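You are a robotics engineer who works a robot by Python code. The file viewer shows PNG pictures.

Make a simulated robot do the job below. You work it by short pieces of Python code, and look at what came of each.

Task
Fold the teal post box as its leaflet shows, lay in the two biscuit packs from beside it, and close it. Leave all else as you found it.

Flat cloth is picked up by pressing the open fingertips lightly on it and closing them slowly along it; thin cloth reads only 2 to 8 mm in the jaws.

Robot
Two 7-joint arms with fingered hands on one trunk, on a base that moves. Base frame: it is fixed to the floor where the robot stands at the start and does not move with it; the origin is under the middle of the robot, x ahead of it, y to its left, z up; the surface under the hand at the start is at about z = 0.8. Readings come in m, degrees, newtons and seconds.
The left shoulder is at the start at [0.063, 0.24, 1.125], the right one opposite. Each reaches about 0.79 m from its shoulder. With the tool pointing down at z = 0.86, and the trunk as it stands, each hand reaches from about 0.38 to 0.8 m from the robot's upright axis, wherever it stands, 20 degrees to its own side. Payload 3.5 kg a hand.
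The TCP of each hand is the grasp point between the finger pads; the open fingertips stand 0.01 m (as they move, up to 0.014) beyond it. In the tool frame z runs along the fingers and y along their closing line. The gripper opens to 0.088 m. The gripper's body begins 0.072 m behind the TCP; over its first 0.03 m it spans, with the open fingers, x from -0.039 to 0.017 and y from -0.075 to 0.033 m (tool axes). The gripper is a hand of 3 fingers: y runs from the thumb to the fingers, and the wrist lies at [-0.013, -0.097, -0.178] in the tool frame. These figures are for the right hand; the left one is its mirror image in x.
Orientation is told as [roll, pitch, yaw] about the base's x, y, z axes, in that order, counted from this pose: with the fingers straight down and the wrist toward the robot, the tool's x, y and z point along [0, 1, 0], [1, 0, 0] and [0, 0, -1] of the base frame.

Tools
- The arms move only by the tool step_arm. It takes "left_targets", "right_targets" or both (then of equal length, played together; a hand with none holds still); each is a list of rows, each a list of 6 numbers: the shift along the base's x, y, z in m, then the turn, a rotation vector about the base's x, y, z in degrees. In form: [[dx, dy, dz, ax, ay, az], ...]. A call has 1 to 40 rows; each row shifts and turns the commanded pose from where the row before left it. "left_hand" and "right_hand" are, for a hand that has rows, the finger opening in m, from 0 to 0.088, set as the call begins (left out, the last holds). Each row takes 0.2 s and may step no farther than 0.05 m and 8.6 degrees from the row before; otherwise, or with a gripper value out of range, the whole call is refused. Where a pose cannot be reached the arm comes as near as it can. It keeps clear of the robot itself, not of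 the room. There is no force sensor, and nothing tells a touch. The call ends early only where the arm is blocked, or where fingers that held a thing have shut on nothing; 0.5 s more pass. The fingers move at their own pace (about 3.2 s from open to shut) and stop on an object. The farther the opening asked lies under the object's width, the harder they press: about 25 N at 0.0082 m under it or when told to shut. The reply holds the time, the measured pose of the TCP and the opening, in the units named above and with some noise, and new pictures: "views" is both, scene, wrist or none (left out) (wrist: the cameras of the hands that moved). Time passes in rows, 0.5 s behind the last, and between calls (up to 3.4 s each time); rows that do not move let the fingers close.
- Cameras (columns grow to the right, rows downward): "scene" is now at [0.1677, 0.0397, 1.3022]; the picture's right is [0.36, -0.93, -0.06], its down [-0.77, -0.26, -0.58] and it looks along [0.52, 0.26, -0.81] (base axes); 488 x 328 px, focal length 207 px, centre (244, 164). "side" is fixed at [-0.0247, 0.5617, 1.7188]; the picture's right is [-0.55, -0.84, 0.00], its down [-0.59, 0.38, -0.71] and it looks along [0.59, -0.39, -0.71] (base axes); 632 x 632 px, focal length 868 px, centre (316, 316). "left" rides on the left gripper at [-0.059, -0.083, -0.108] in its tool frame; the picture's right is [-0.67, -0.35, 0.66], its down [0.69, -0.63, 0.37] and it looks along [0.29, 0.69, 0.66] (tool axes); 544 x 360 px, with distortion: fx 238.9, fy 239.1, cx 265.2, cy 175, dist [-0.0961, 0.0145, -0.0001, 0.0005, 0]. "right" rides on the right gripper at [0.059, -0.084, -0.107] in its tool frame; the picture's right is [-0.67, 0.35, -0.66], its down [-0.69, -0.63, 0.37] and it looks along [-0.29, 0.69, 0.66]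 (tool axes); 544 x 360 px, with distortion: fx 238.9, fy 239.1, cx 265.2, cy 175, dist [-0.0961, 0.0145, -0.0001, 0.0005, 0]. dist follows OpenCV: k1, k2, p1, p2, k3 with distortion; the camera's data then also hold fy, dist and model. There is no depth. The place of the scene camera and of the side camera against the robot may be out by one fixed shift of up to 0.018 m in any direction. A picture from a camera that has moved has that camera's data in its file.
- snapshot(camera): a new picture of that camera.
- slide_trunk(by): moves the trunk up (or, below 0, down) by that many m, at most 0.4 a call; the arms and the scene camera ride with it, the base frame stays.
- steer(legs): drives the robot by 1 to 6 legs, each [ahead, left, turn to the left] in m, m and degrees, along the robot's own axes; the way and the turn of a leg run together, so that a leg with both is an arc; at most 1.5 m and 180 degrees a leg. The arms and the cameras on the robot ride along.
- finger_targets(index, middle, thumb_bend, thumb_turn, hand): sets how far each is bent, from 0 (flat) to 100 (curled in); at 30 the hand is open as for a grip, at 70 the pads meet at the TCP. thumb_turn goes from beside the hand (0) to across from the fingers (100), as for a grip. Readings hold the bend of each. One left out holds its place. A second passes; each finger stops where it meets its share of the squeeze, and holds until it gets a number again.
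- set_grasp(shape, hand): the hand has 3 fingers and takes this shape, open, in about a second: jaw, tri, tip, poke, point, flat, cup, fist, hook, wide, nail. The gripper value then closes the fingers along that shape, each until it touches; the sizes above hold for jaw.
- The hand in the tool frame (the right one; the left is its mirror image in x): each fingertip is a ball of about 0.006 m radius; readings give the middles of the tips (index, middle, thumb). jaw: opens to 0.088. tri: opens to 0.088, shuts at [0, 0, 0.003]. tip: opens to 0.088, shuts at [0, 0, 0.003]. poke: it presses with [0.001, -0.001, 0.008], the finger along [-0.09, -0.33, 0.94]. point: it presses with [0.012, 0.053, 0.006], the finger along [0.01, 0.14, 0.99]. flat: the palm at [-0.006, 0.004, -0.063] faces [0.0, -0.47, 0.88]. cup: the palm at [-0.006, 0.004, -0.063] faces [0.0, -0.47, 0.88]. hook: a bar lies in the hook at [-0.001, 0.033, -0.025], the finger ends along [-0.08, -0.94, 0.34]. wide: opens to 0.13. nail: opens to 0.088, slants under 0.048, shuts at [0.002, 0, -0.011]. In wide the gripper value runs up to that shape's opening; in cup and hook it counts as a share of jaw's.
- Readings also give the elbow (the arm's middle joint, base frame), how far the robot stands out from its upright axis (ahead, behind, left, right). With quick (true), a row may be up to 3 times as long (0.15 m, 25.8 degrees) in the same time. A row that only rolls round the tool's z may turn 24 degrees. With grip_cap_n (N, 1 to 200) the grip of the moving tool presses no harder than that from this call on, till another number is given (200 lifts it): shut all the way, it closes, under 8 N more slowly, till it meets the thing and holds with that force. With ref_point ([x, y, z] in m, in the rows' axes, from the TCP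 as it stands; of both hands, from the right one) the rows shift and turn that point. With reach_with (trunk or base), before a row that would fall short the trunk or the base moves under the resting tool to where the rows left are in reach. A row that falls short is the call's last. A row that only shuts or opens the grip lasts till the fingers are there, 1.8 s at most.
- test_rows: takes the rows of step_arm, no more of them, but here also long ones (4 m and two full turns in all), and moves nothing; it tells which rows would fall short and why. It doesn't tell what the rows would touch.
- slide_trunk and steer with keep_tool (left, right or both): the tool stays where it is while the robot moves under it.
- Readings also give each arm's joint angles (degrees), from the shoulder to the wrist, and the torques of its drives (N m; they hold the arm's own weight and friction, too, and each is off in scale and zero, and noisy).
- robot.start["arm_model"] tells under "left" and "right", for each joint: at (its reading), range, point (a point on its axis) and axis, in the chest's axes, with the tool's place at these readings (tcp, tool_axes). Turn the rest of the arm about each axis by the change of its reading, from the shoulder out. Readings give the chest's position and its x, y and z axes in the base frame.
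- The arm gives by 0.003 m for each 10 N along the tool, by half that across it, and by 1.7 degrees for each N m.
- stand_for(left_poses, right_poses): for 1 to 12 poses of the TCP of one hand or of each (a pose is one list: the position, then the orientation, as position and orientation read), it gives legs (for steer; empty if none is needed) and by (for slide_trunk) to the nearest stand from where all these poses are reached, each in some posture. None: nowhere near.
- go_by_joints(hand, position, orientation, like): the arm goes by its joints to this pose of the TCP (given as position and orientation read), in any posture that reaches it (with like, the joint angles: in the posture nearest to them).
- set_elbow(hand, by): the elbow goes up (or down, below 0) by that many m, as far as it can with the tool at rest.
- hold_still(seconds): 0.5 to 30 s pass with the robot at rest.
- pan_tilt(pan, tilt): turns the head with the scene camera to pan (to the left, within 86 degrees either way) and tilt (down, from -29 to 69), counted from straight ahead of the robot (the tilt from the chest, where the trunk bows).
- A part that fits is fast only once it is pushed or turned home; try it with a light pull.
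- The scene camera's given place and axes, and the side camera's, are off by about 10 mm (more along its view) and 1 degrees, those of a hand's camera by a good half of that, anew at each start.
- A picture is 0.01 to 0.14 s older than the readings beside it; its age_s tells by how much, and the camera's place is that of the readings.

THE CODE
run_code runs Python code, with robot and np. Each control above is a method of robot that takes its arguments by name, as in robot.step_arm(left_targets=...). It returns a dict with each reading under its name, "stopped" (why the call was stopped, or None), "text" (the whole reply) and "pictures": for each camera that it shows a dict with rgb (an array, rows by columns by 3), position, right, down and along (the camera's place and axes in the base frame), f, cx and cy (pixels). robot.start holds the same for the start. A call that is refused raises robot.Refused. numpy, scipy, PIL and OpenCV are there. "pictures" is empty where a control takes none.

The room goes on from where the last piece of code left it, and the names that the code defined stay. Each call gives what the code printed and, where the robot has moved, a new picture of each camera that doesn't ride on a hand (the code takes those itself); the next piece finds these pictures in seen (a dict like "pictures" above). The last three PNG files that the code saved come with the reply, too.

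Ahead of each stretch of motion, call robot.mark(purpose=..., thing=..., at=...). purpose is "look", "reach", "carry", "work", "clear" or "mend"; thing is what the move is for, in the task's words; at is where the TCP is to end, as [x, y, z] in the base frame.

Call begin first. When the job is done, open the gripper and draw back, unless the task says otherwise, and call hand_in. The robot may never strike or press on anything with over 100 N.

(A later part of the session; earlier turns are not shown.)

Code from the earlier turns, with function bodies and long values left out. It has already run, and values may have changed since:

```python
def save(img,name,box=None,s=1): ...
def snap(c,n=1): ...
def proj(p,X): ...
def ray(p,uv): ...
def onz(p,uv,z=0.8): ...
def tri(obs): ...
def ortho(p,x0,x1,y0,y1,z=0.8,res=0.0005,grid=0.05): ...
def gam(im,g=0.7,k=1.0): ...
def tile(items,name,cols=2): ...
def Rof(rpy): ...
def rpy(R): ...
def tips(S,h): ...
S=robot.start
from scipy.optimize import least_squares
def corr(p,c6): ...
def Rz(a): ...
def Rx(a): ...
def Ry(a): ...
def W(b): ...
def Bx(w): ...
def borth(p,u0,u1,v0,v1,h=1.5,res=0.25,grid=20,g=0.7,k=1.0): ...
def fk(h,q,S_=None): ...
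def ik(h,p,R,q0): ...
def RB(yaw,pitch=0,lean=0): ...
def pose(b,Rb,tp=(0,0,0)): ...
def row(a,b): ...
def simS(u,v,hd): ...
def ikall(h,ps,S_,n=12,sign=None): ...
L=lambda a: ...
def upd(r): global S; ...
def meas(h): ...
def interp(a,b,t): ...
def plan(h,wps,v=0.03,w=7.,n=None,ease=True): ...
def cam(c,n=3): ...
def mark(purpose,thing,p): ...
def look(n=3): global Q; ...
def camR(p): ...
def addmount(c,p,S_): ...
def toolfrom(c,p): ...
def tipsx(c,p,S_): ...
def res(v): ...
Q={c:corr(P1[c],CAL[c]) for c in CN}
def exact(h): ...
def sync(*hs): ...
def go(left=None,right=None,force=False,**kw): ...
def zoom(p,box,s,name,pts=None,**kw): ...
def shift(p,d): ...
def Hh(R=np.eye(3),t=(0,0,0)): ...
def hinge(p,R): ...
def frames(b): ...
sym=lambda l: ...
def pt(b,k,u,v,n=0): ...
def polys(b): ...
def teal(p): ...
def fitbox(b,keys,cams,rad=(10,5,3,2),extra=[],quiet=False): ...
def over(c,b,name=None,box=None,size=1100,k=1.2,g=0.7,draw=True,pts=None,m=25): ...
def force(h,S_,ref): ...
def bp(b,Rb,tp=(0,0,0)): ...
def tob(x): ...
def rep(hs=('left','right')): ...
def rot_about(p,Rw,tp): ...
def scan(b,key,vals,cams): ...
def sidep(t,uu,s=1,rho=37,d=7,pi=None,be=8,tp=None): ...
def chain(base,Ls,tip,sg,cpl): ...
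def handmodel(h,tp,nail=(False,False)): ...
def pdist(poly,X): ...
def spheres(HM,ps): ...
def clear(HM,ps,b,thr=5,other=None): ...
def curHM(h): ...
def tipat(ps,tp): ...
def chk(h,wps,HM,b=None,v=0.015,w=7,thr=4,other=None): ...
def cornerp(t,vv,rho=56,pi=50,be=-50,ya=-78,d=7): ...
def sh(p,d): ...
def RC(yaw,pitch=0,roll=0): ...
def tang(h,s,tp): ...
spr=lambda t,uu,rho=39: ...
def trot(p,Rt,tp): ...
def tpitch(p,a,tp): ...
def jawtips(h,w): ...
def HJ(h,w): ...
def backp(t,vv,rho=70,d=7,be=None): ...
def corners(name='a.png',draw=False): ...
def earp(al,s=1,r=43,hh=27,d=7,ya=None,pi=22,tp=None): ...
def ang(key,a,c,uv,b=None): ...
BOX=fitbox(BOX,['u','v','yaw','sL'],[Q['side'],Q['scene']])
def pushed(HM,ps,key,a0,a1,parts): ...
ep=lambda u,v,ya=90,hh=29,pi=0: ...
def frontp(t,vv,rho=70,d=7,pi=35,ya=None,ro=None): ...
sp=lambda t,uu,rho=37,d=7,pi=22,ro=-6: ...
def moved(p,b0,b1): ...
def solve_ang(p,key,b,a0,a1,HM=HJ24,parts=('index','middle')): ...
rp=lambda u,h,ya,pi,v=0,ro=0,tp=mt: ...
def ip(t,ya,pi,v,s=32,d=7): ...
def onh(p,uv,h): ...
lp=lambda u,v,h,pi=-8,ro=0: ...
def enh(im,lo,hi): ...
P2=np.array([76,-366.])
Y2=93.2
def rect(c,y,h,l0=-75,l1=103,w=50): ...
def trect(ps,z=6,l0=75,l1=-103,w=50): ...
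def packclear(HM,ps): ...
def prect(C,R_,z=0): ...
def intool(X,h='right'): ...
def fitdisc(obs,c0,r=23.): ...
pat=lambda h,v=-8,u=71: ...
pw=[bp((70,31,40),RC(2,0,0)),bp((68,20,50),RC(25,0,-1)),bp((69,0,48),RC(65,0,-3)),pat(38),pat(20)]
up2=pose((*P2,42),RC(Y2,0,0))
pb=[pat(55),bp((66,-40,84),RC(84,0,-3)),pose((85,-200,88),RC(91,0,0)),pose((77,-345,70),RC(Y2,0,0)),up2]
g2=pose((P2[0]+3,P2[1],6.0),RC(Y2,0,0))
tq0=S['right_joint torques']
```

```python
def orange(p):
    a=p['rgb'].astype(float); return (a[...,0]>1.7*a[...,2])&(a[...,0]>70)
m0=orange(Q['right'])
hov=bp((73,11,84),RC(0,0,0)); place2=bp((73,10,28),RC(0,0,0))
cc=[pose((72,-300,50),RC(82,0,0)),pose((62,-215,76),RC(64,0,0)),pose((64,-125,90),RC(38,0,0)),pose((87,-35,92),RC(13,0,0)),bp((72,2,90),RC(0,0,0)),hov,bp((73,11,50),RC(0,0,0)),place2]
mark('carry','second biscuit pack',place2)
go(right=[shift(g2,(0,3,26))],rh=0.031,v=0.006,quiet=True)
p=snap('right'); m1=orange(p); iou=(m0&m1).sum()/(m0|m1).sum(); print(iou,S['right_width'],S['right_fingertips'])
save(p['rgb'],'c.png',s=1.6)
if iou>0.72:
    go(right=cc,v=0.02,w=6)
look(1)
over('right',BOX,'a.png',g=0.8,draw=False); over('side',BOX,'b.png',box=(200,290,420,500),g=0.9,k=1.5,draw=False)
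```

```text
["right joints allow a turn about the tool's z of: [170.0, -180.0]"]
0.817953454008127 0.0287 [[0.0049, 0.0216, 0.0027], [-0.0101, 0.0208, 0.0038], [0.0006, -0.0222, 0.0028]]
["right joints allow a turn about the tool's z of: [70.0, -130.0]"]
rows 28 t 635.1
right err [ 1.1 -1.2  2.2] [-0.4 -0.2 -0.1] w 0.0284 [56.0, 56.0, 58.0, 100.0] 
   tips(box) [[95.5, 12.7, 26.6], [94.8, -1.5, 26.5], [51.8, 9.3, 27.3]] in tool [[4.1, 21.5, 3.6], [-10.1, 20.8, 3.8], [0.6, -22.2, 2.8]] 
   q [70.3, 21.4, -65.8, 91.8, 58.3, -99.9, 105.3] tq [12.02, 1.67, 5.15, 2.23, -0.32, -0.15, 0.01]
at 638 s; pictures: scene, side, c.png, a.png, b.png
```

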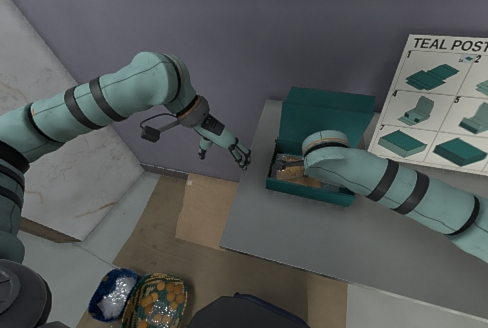

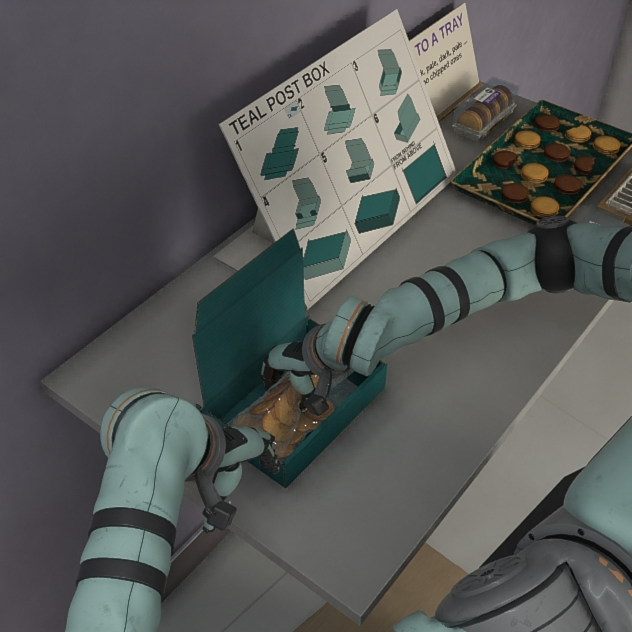

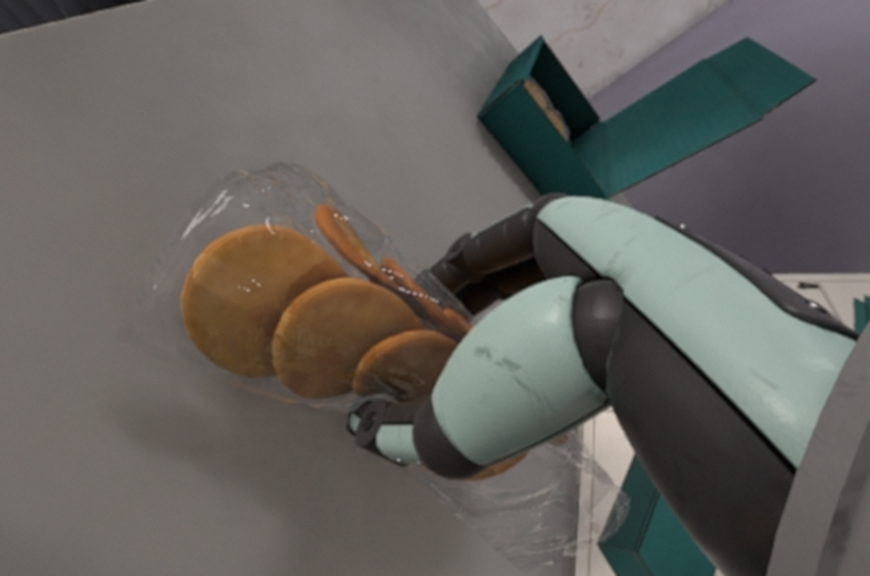

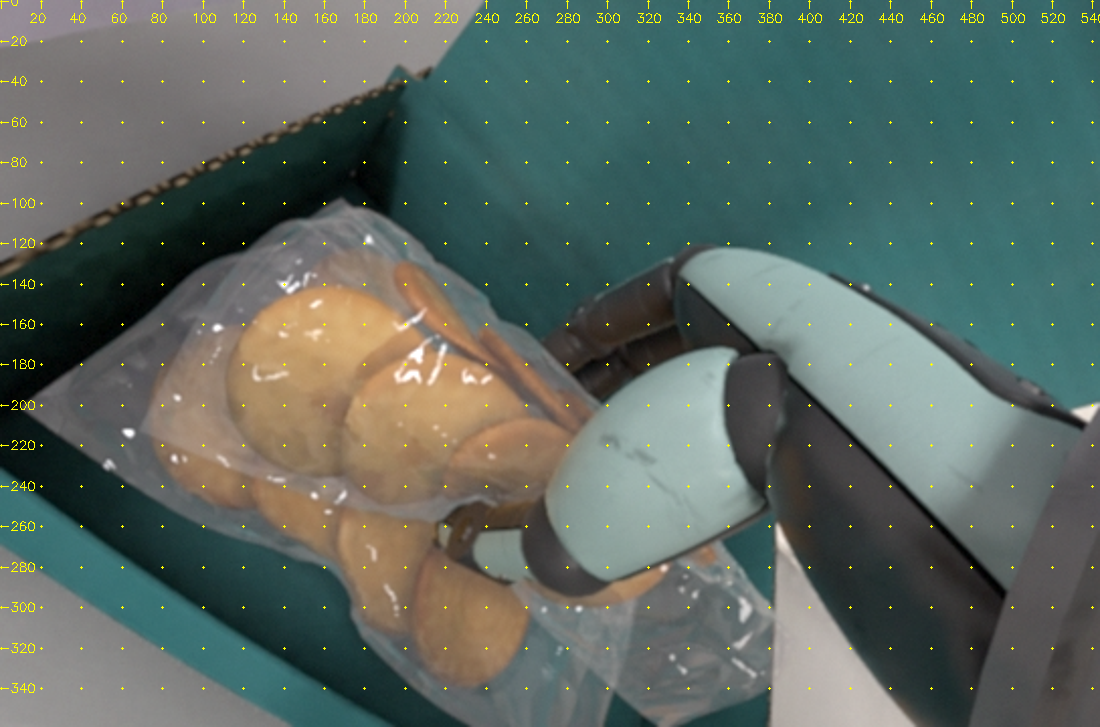

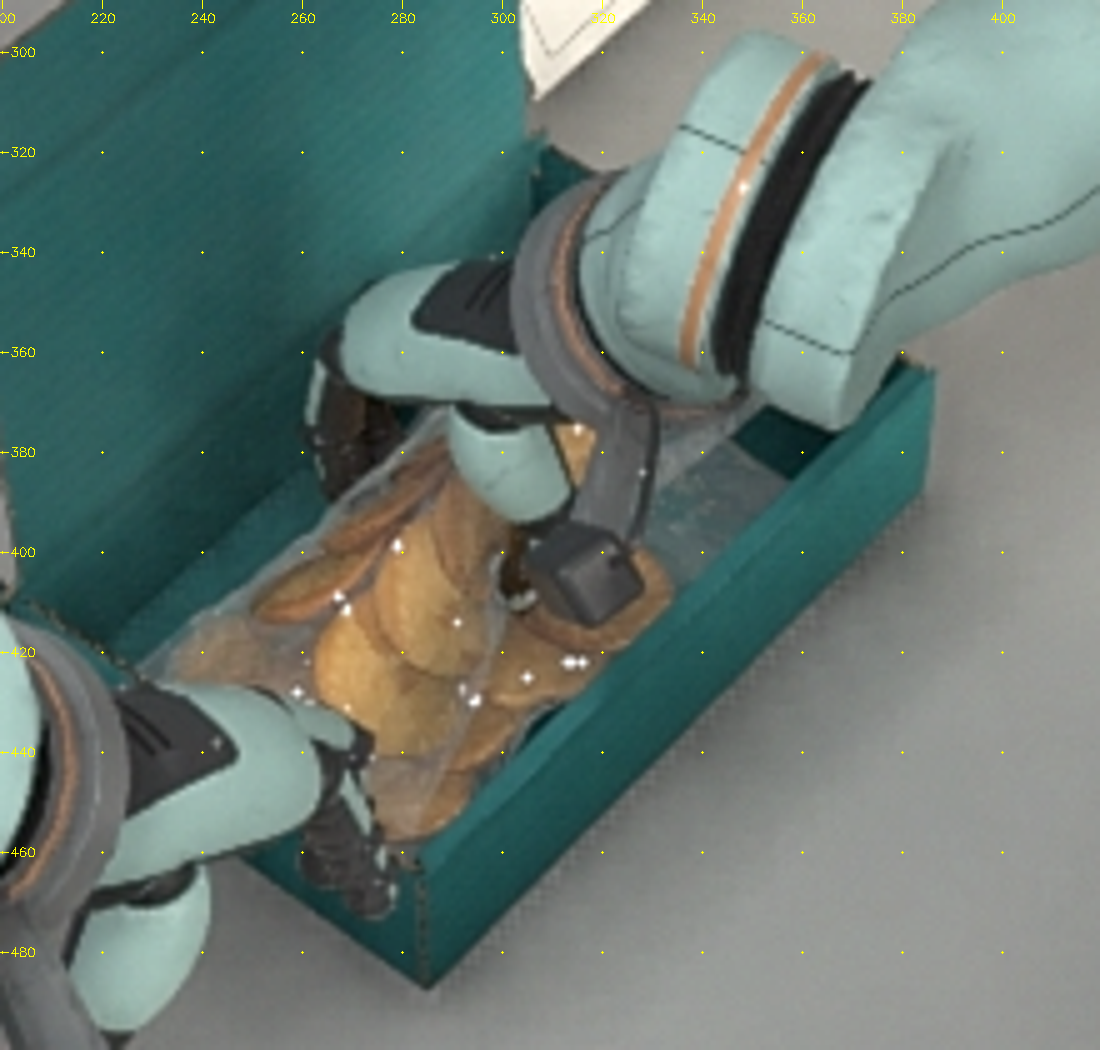

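```python
mark('clear','second biscuit pack',bp((72,9,28),RC(0,0,0)))
go(right=[bp((72,9,28),RC(0,0,0))],rh=0.092,nmin=11,ease=False)
look(1)
over('right',BOX,'a.png',g=0.8,draw=False); over('side',BOX,'b.png',box=(200,290,420,500),g=0.9,k=1.5,draw=False)
```

```text
["right joints allow a turn about the tool's z of: [70.0, -130.0]"]
rows 11 t 642.3
right err [-0.6 -2.4  0.5] [-0.3 -0.2 -0.1] w 0.0921 [30.0, 29.0, 35.0, 97.0] 
   tips(box) [[122.0, 10.8, 27.9], [122.8, -3.7, 27.2], [17.5, 6.6, 29.0]] in tool [[4.2, 50.9, 0.7], [-10.3, 51.7, 1.5], [-0.2, -53.6, -0.6]] 
   q [70.1, 21.7, -65.8, 92.4, 58.3, -100.2, 105.6] tq [12.31, 1.32, 4.77, 1.92, -0.39, -0.08, -0.01]
at 645 s; pictures: scene, side, a.png, b.png
```

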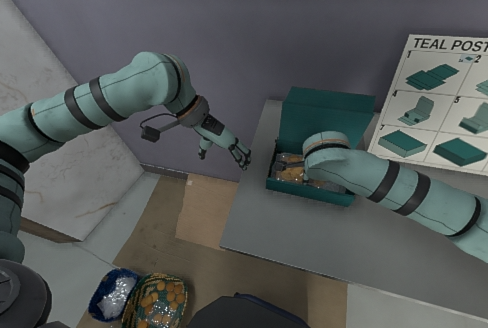

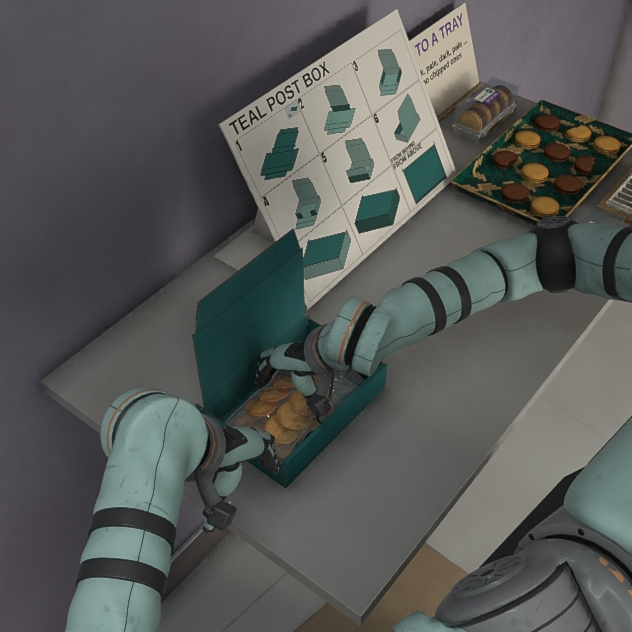

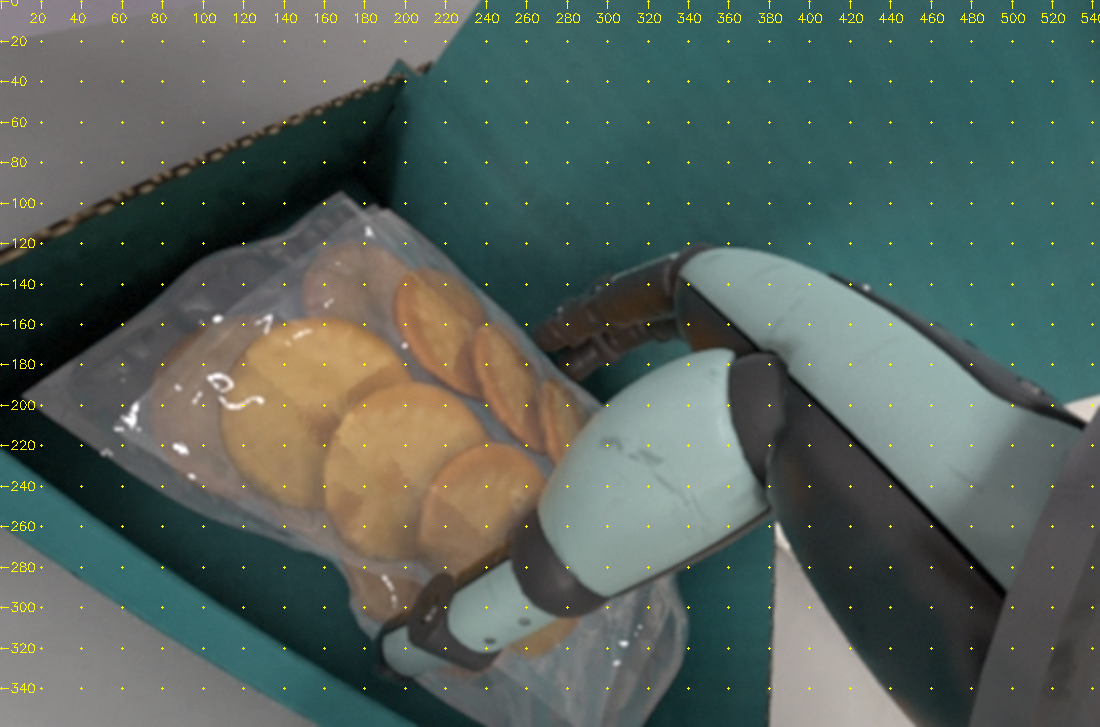

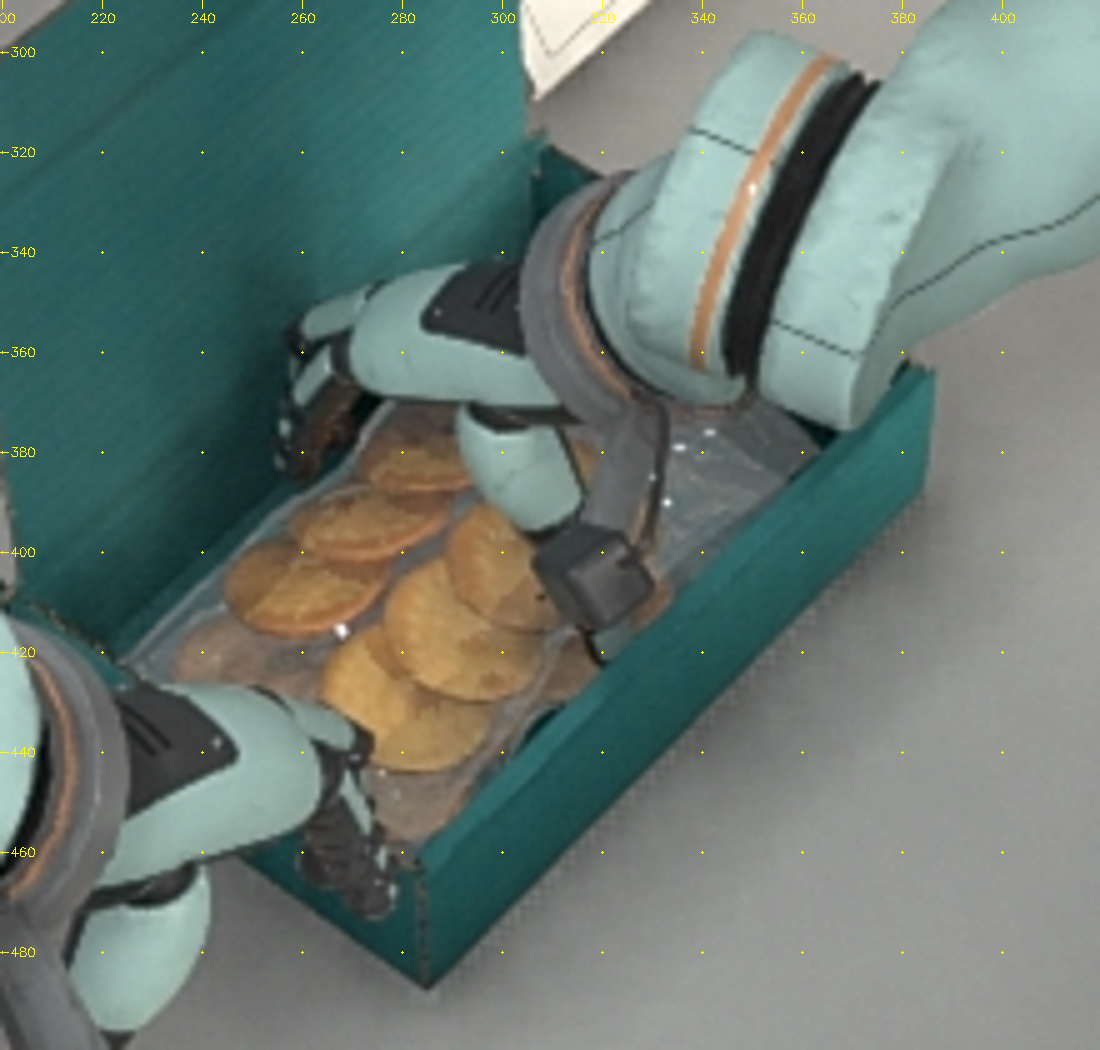

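```python
ft=np.array([-3,51.3,1.])
fp=lambda u,v,h,pi=0:bp((u,v,h),RC(0,pi,0),ft)
pw=[fp(121,4,55),fp(112,2,66),fp(80,-4,66),fp(74,-5,56),fp(74,-5,33)]
chk('right',pw,HJ('right',92),BOX)
mark('work','second biscuit pack (pat it flat)',pw[-1]); tq0=S['right_joint torques']
go(right=pw,v=0.011,pad=2); print(force('right',S,tq0))
pPat=cam('right',1)
mark('clear','second biscuit pack',fp(74,-2,95,3))
go(right=[fp(74,-2,95,3)],v=0.02,quiet=True)
look(2)
over('right',BOX,'a.png',g=0.8,draw=False); over('side',BOX,'b.png',box=(200,290,420,500),g=0.9,k=1.5,draw=False); over('left',BOX,'c.png',box=(150,70,320,260),g=0.9,draw=False)
```

```text
right 1 / 9 ['middle11/back+ 3', 'middle11/lid+ 4']
["right joints allow a turn about the tool's z of: [40.0, -310.0]"]
rows 12 t 649.3
right err [-0.  -2.9  1.8] [-0.4 -0.3 -0.1] w 0.0922 [30.0, 29.0, 35.0, 97.0] 
   tips(box) [[73.3, -0.7, 35.2], [75.0, -14.4, 34.2], [-31.2, -5.0, 36.1]] in tool [[4.2, 50.9, 0.7], [-9.5, 52.6, 1.9], [-0.2, -53.6, -0.6]] 
   q [67.3, 25.7, -67.0, 105.8, 61.5, -110.0, 115.3] tq [10.62, 2.02, 4.83, 1.94, -0.43, -0.03, -0.03]
[1.4995 2.1984 0.8123]
["right joints allow a turn about the tool's z of: [30.0, -190.0]"]
at 657 s; pictures: scene, side, a.png, b.png, c.png
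```

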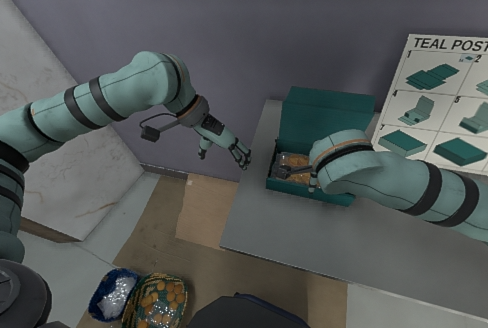

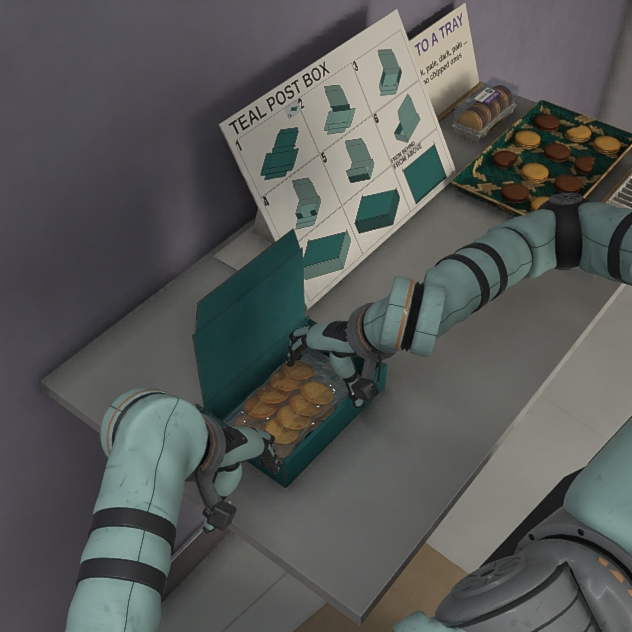

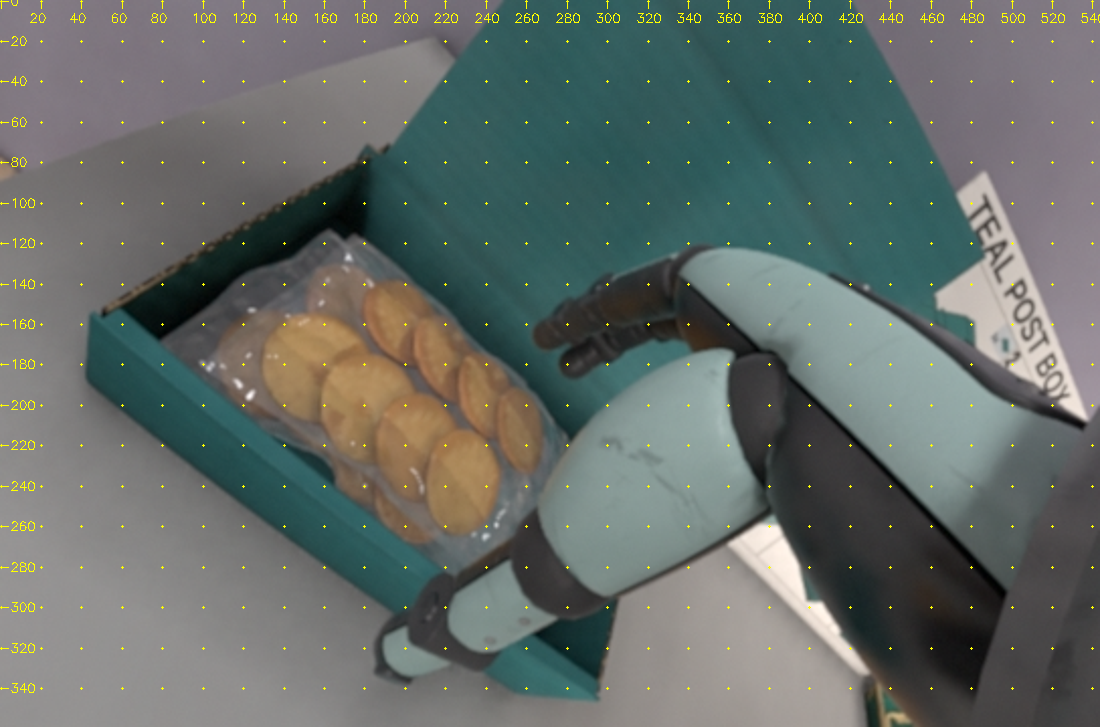

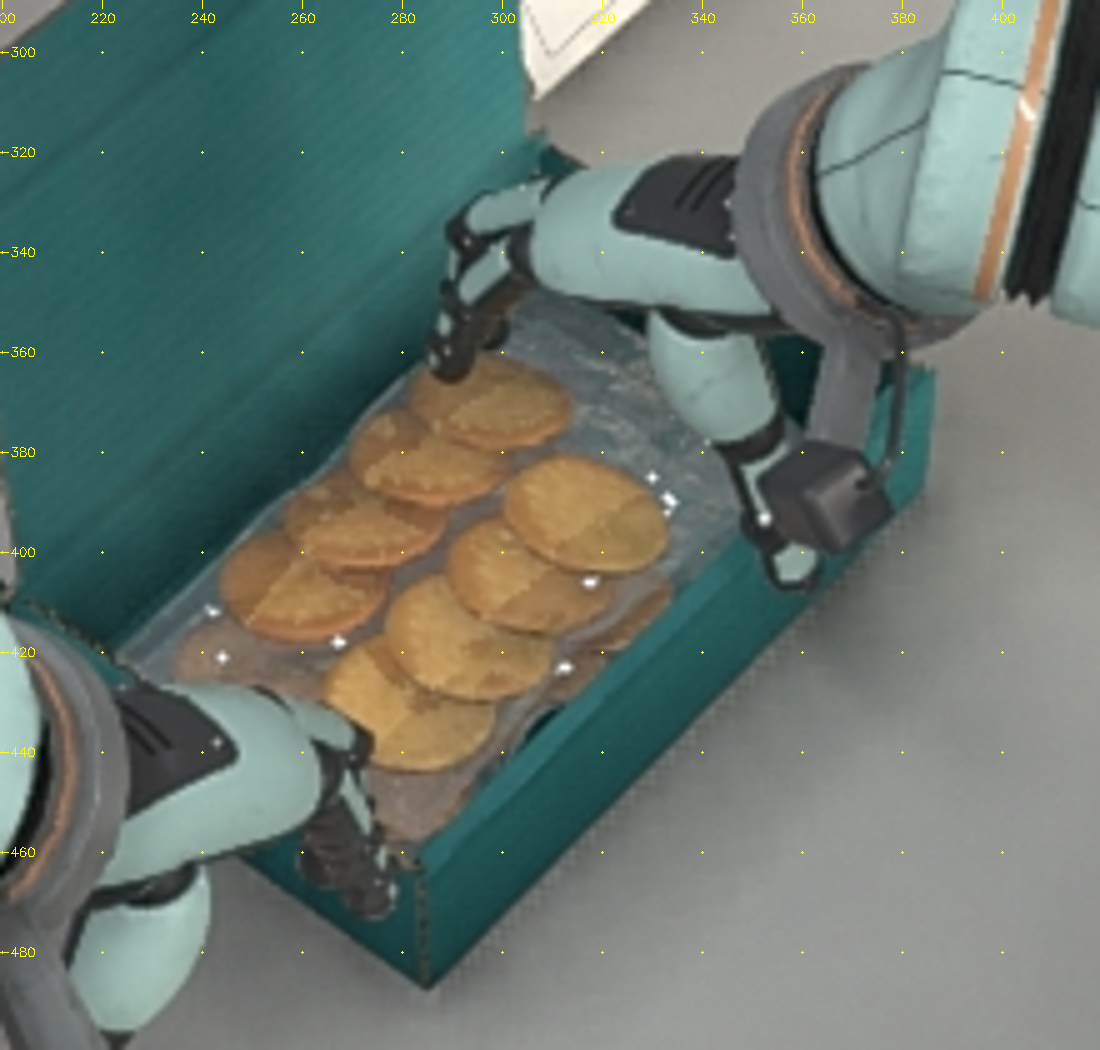

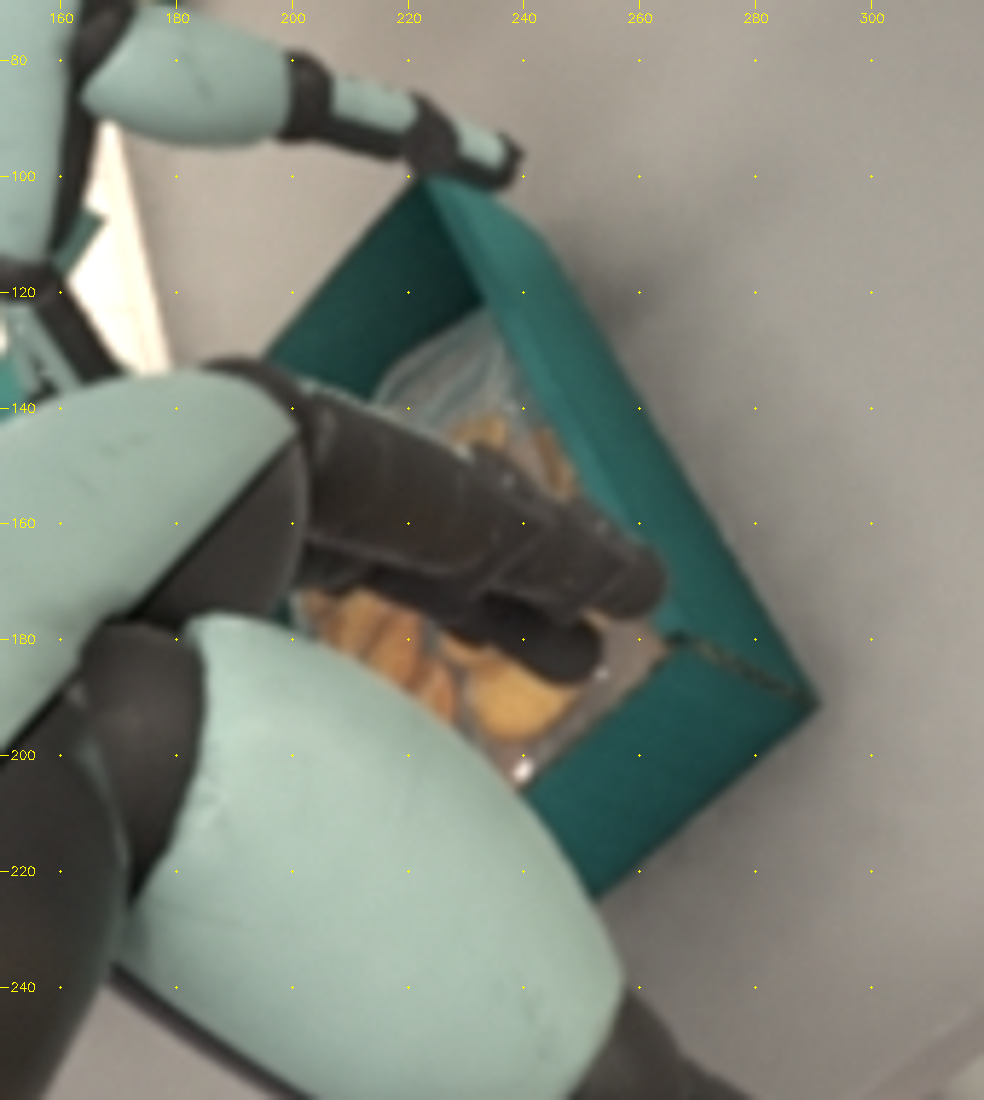

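```python
for a,c in [((316.8,392.3),(228.5,238)),((297.8,370),(256,212.5))]:
    x=tri([(Q['side'],a),(Q['right'],c)]); print(np.round(tob(x[0]),1),x[1])
b=fitbox(BOX,['u','v','yaw','lid','flap','back'],[Q['side'],Q['scene'],Q['left'],Q['right']]); BOX.update(b)
zoom(Q['right'],(70,100,290,290),5,'a.png',k=1.4,g=1.0); zoom(pPat,(60,40,400,360),3.2,'b.png',k=1.4,g=1.0)
H0=pt(BOX,'lid',186.5,0); print('hinge',tob(W(H0)),'crease',tob(W(pt(BOX,'lid',316.5,0))),'edge',tob(W(pt(BOX,'flap',358.3,0))))
iLj=np.array([-5,49,2.]); HL88=HJ('left',86)
for ya,pi,ro,v in [(-90,10,-12,72),(-85,10,-12,72),(-80,10,-14,75),(-70,10,-16,80),(-65,10,-16,84)]:
    p=bp((146,v,34),RC(ya,pi,ro),iLj); print(ya,pi,ro,v,clear(HL88,p,BOX,6),np.round(Bx(p[0]+p[1]@[.013,-.097,-.178])))
    go(left=[bp((100,150,80),RC(-85,5,-6),iLj),sh(p,(10,60,25)),sh(p,(10,10,25)),p],test=True)
```

```text
[ 51.7 -22.1  28.4] [array([-0.1, -0.5]), array([-0.7,  0.3])]
[ 96.9 -37.   26. ] [array([ 0. , -0.1]), array([-0.2, -0. ])]
{'u': 29.5, 'v': 13.7, 'yaw': 5.7, 'lid': -2.0, 'flap': 2.7, 'back': 90.2} n 810 med 0.55
hinge [137.3158   0.      49.8997] crease [141.4251   0.     179.8347] edge [140.7498  -0.     221.6292]
-90 10 -12 72 ['index17/back- 2', 'index11/lid- 3'] [199. 279. 179.]
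12 every row is in reach
left fingertips at the last pose, as now bent (base frame): [[0.653, 0.287, 0.834], [0.667, 0.29, 0.831], [0.624, 0.38, 0.818]]
-85 10 -12 72 ['index17/back- 2', 'index2/lid- 1'] [183. 281. 179.]
12 every row is in reach
left fingertips at the last pose, as now bent (base frame): [[0.654, 0.287, 0.835], [0.667, 0.291, 0.831], [0.617, 0.377, 0.818]]
-80 10 -14 75 ['index17/back- 2', 'index2/lid- 1'] [172. 286. 177.]
11 every row is in reach
left fingertips at the last pose, as now bent (base frame): [[0.653, 0.29, 0.834], [0.665, 0.295, 0.83], [0.607, 0.376, 0.818]]
-70 10 -16 80 ['index17/back- 2', 'index3/lid- -0'] [144. 291. 175.]
12 every row is in reach
left fingertips at the last pose, as now bent (base frame): [[0.651, 0.294, 0.834], [0.662, 0.302, 0.83], [0.591, 0.371, 0.818]]
-65 10 -16 84 ['index17/back- 2', 'index4/lid- -1', 'index9/sL+ 6'] [128. 293. 175.]
13 every row is in reach
left fingertips at the last pose, as now bent (base frame): [[0.65, 0.298, 0.834], [0.66, 0.306, 0.83], [0.583, 0.37, 0.818]]
at 663 s; pictures: scene, side, a.png, b.png
```

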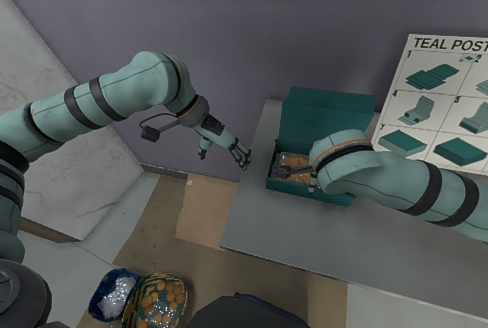

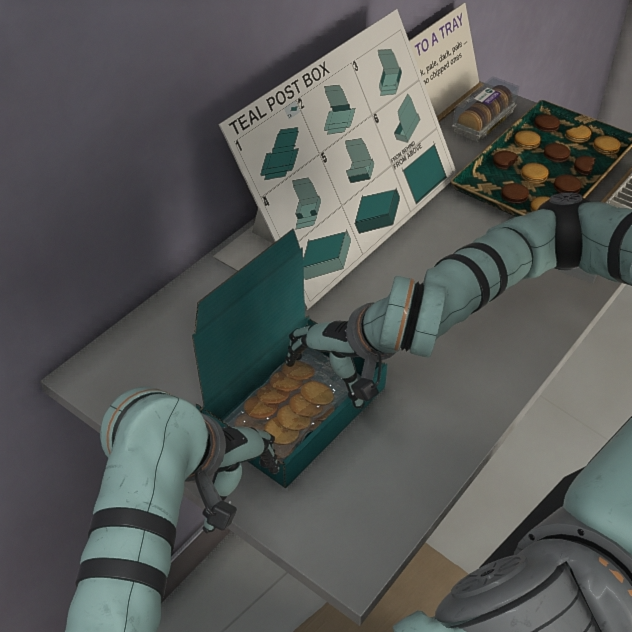

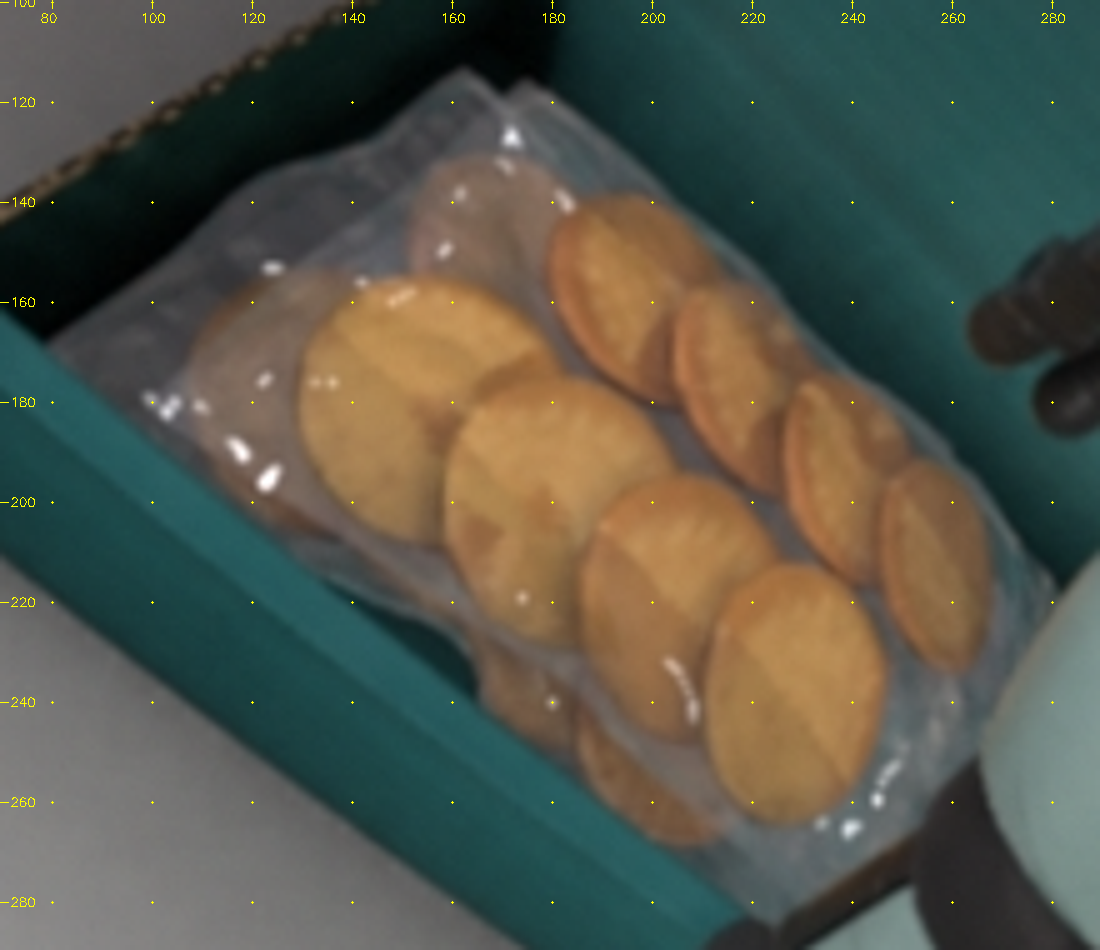

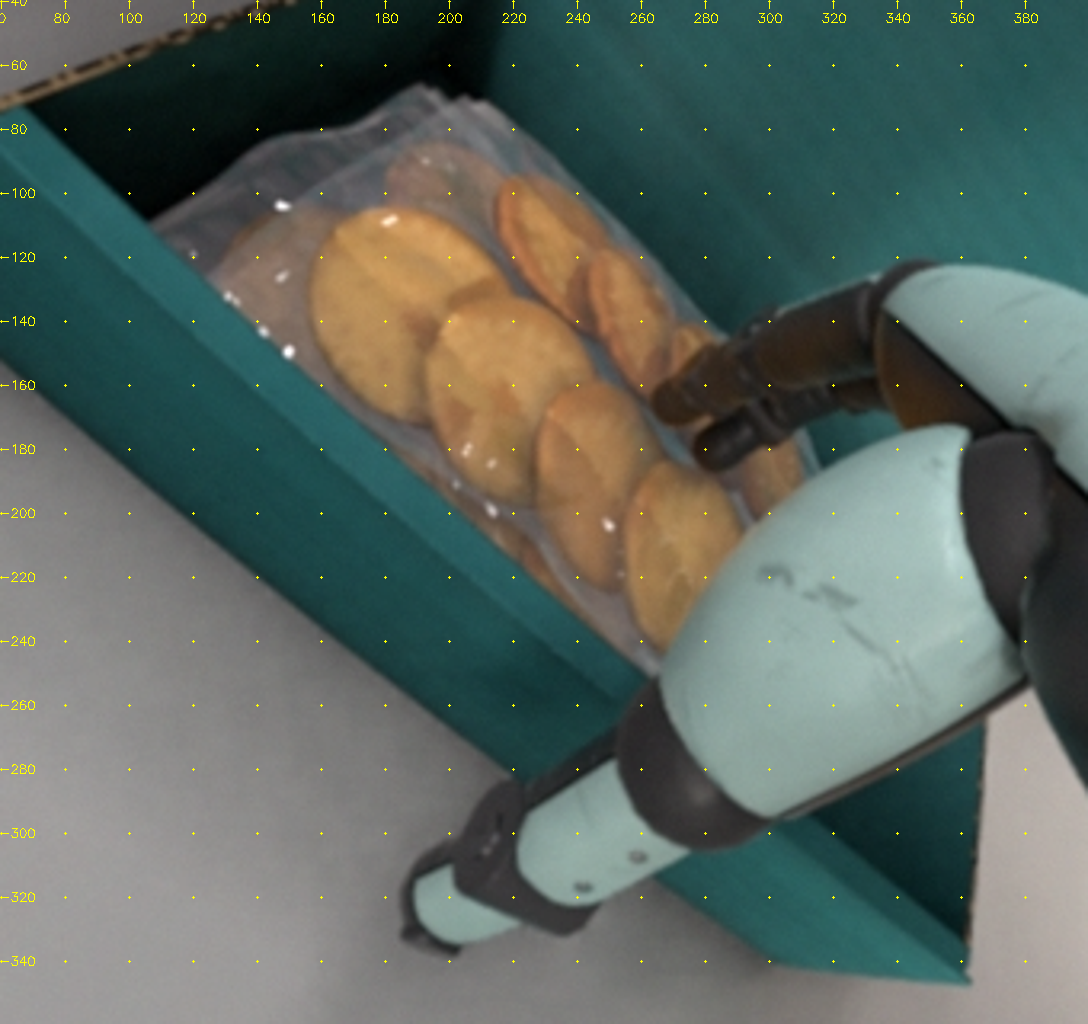

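```python
sn=lambda a:np.sin(np.radians(a)); cs=lambda a:np.cos(np.radians(a))
def Cc(l,r=130): return np.array([137.3-r*sn(l),49.9+r*cs(l)])
def onflap(l,f,s,d=0): p=l+f; return Cc(l)+s*np.array([-sn(p),cs(p)])+d*np.array([cs(p),sn(p)])
def onlid(l,r,d=7): return Cc(l,r)+d*np.array([cs(l),sn(l)])
def P2d(x,v,pi,tp,ya=0,ro=0): return bp((x[0],v,x[1]),RC(ya,pi,ro),tp)
pin=lambda l,f,pi,s=31,v=20:P2d(onflap(l,f,s),v,pi,(0,-0.5,3))
lstop=bp((146,70,34),RC(-88,11,-16),iLj)
ls=[bp((90,150,85),RC(-87,5,-8),iLj),sh(lstop,(12,58,24)),sh(lstop,(12,14,18)),lstop]
chk('left',ls,HL88,BOX,thr=6)
fa=[bp((55,6,170),RC(0,12,0)),bp((88,14,238),RC(0,20,0)),bp((124,20,246),RC(0,20,0)),bp((137,20,232),RC(0,18,0)),pin(-2,2.7,16)]
for w_ in (92,60,30): print(w_); chk('right',fa,HJ('right',w_),BOX,thr=6)
fb=[pin(2,15,34),pin(5,35,50),pin(7,55,62),pin(8,76,70),pin(8,94,76)]
go(right=fa+fb,test=True); go(left=ls,right=fa,test=True)
oth=spheres(HL88,lstop)
for p,(l,f) in zip(fb,[(2,15),(5,35),(7,55),(8,76),(8,94)]): print(clear(HJ('right',2),p,dict(BOX,lid=l,flap=f),3,oth))
```

```text
left 18 / 22 ['index17/sL+ 3']
  left 21 / 22 ['index17/back- 4', 'index13/lid- 6']
  left 22 / 22 ['index17/back- 2', 'index11/lid- 4']
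92
60
30
20 every row is in reach
right fingertips at the last pose, as now bent (base frame): [[0.624, 0.227, 1.024], [0.63, 0.213, 1.025], [0.601, 0.214, 0.923]]
11 every row is in reach
left fingertips at the last pose, as now bent (base frame): [[0.654, 0.285, 0.835], [0.667, 0.289, 0.83], [0.62, 0.377, 0.816]]
right fingertips at the last pose, as now bent (base frame): [[0.711, 0.255, 1.028], [0.717, 0.241, 1.028], [0.617, 0.219, 1.0]]
['index17/flap- 1', 'middle17/flap- 1', 'thumb11/flap+ -1']
['index17/flap- 1', 'middle17/flap- 1', 'thumb11/flap+ -1']
['index17/flap- 1', 'middle17/flap- 1', 'thumb11/flap+ -1']
['index17/flap- 1', 'middle17/flap- 0', 'thumb11/flap+ -1']
['index17/flap- 0', 'middle17/flap- -0', 'thumb9/flap+ -3']
at 666 s; pictures: scene, side
```

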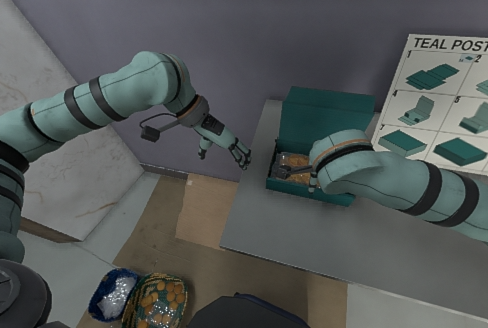

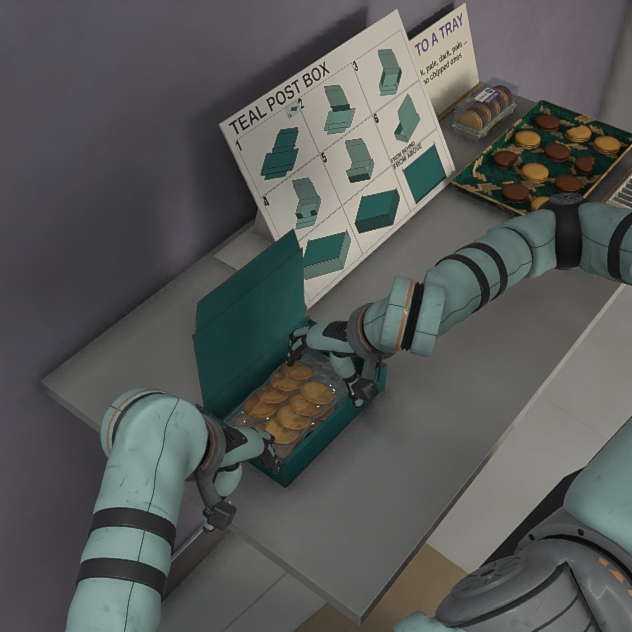

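```python
ls=[bp((90,152,88),RC(-87,5,-8),iLj),sh(lstop,(13,60,31)),sh(lstop,(13,14,25)),lstop]
chk('left',ls,HL88,BOX,thr=6)
mark('reach','lid flap of the teal post box',fa[-1])
go(left=ls,right=fa,rh=0.022,v=0.017)
look(2)
b=fitbox(BOX,['u','v','yaw','lid','flap'],[Q['side'],Q['scene'],Q['left'],Q['right']])
over('right',b,'a.png',g=0.8); over('side',b,'b.png',g=0.8,m=50); over('left',b,'c.png',g=0.9)
```

```text
left 21 / 22 ['index17/back- 4', 'index13/lid- 5']
  left 22 / 22 ['index17/back- 2', 'index11/lid- 4']
["left joints allow a turn about the tool's z of: [10.0, -150.0]", "right joints allow a turn about the tool's z of: [60.0, -130.0]"]
rows 20 t 671.8
left err [ 0.6 -0.3 -0.6] [0.  0.1 0.1] w 0.0804 [30.0, 30.0, 36.0, 97.0] 
   tips(box) [[147.0, 69.6, 33.5], [159.5, 68.8, 28.0], [143.3, 166.9, 14.9]] in tool [[-4.8, 49.1, 1.8], [8.7, 50.0, 3.8], [0.4, -49.9, 0.9]] 
   q [65.6, 32.8, -37.1, 41.1, 135.5, -98.6, -38.5] tq [14.87, 6.43, 3.34, 1.92, 0.55, 0.01, 0.13]
right err [-0.3 -2.2  1.3] [-0.  -0.2 -0.1] w 0.0228 [60.0, 60.0, 60.0, 100.0] 
   tips(box) [[157.4, 22.8, 216.5], [158.0, 9.8, 216.2], [123.9, 18.4, 207.3]] in tool [[5.0, 16.5, 3.4], [-8.0, 17.0, 3.8], [0.5, -18.2, 2.9]] 
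   q [86.9, 23.3, -57.3, 91.4, 62.0, -106.2, 104.0] tq [13.08, 3.0, 5.42, 0.93, -0.49, -0.16, 0.03]
{'u': 29.3, 'v': 13.9, 'yaw': 5.7, 'lid': -1.9, 'flap': -1.4} n 831 med 0.47
at 677 s; pictures: scene, side, a.png, b.png, c.png
```

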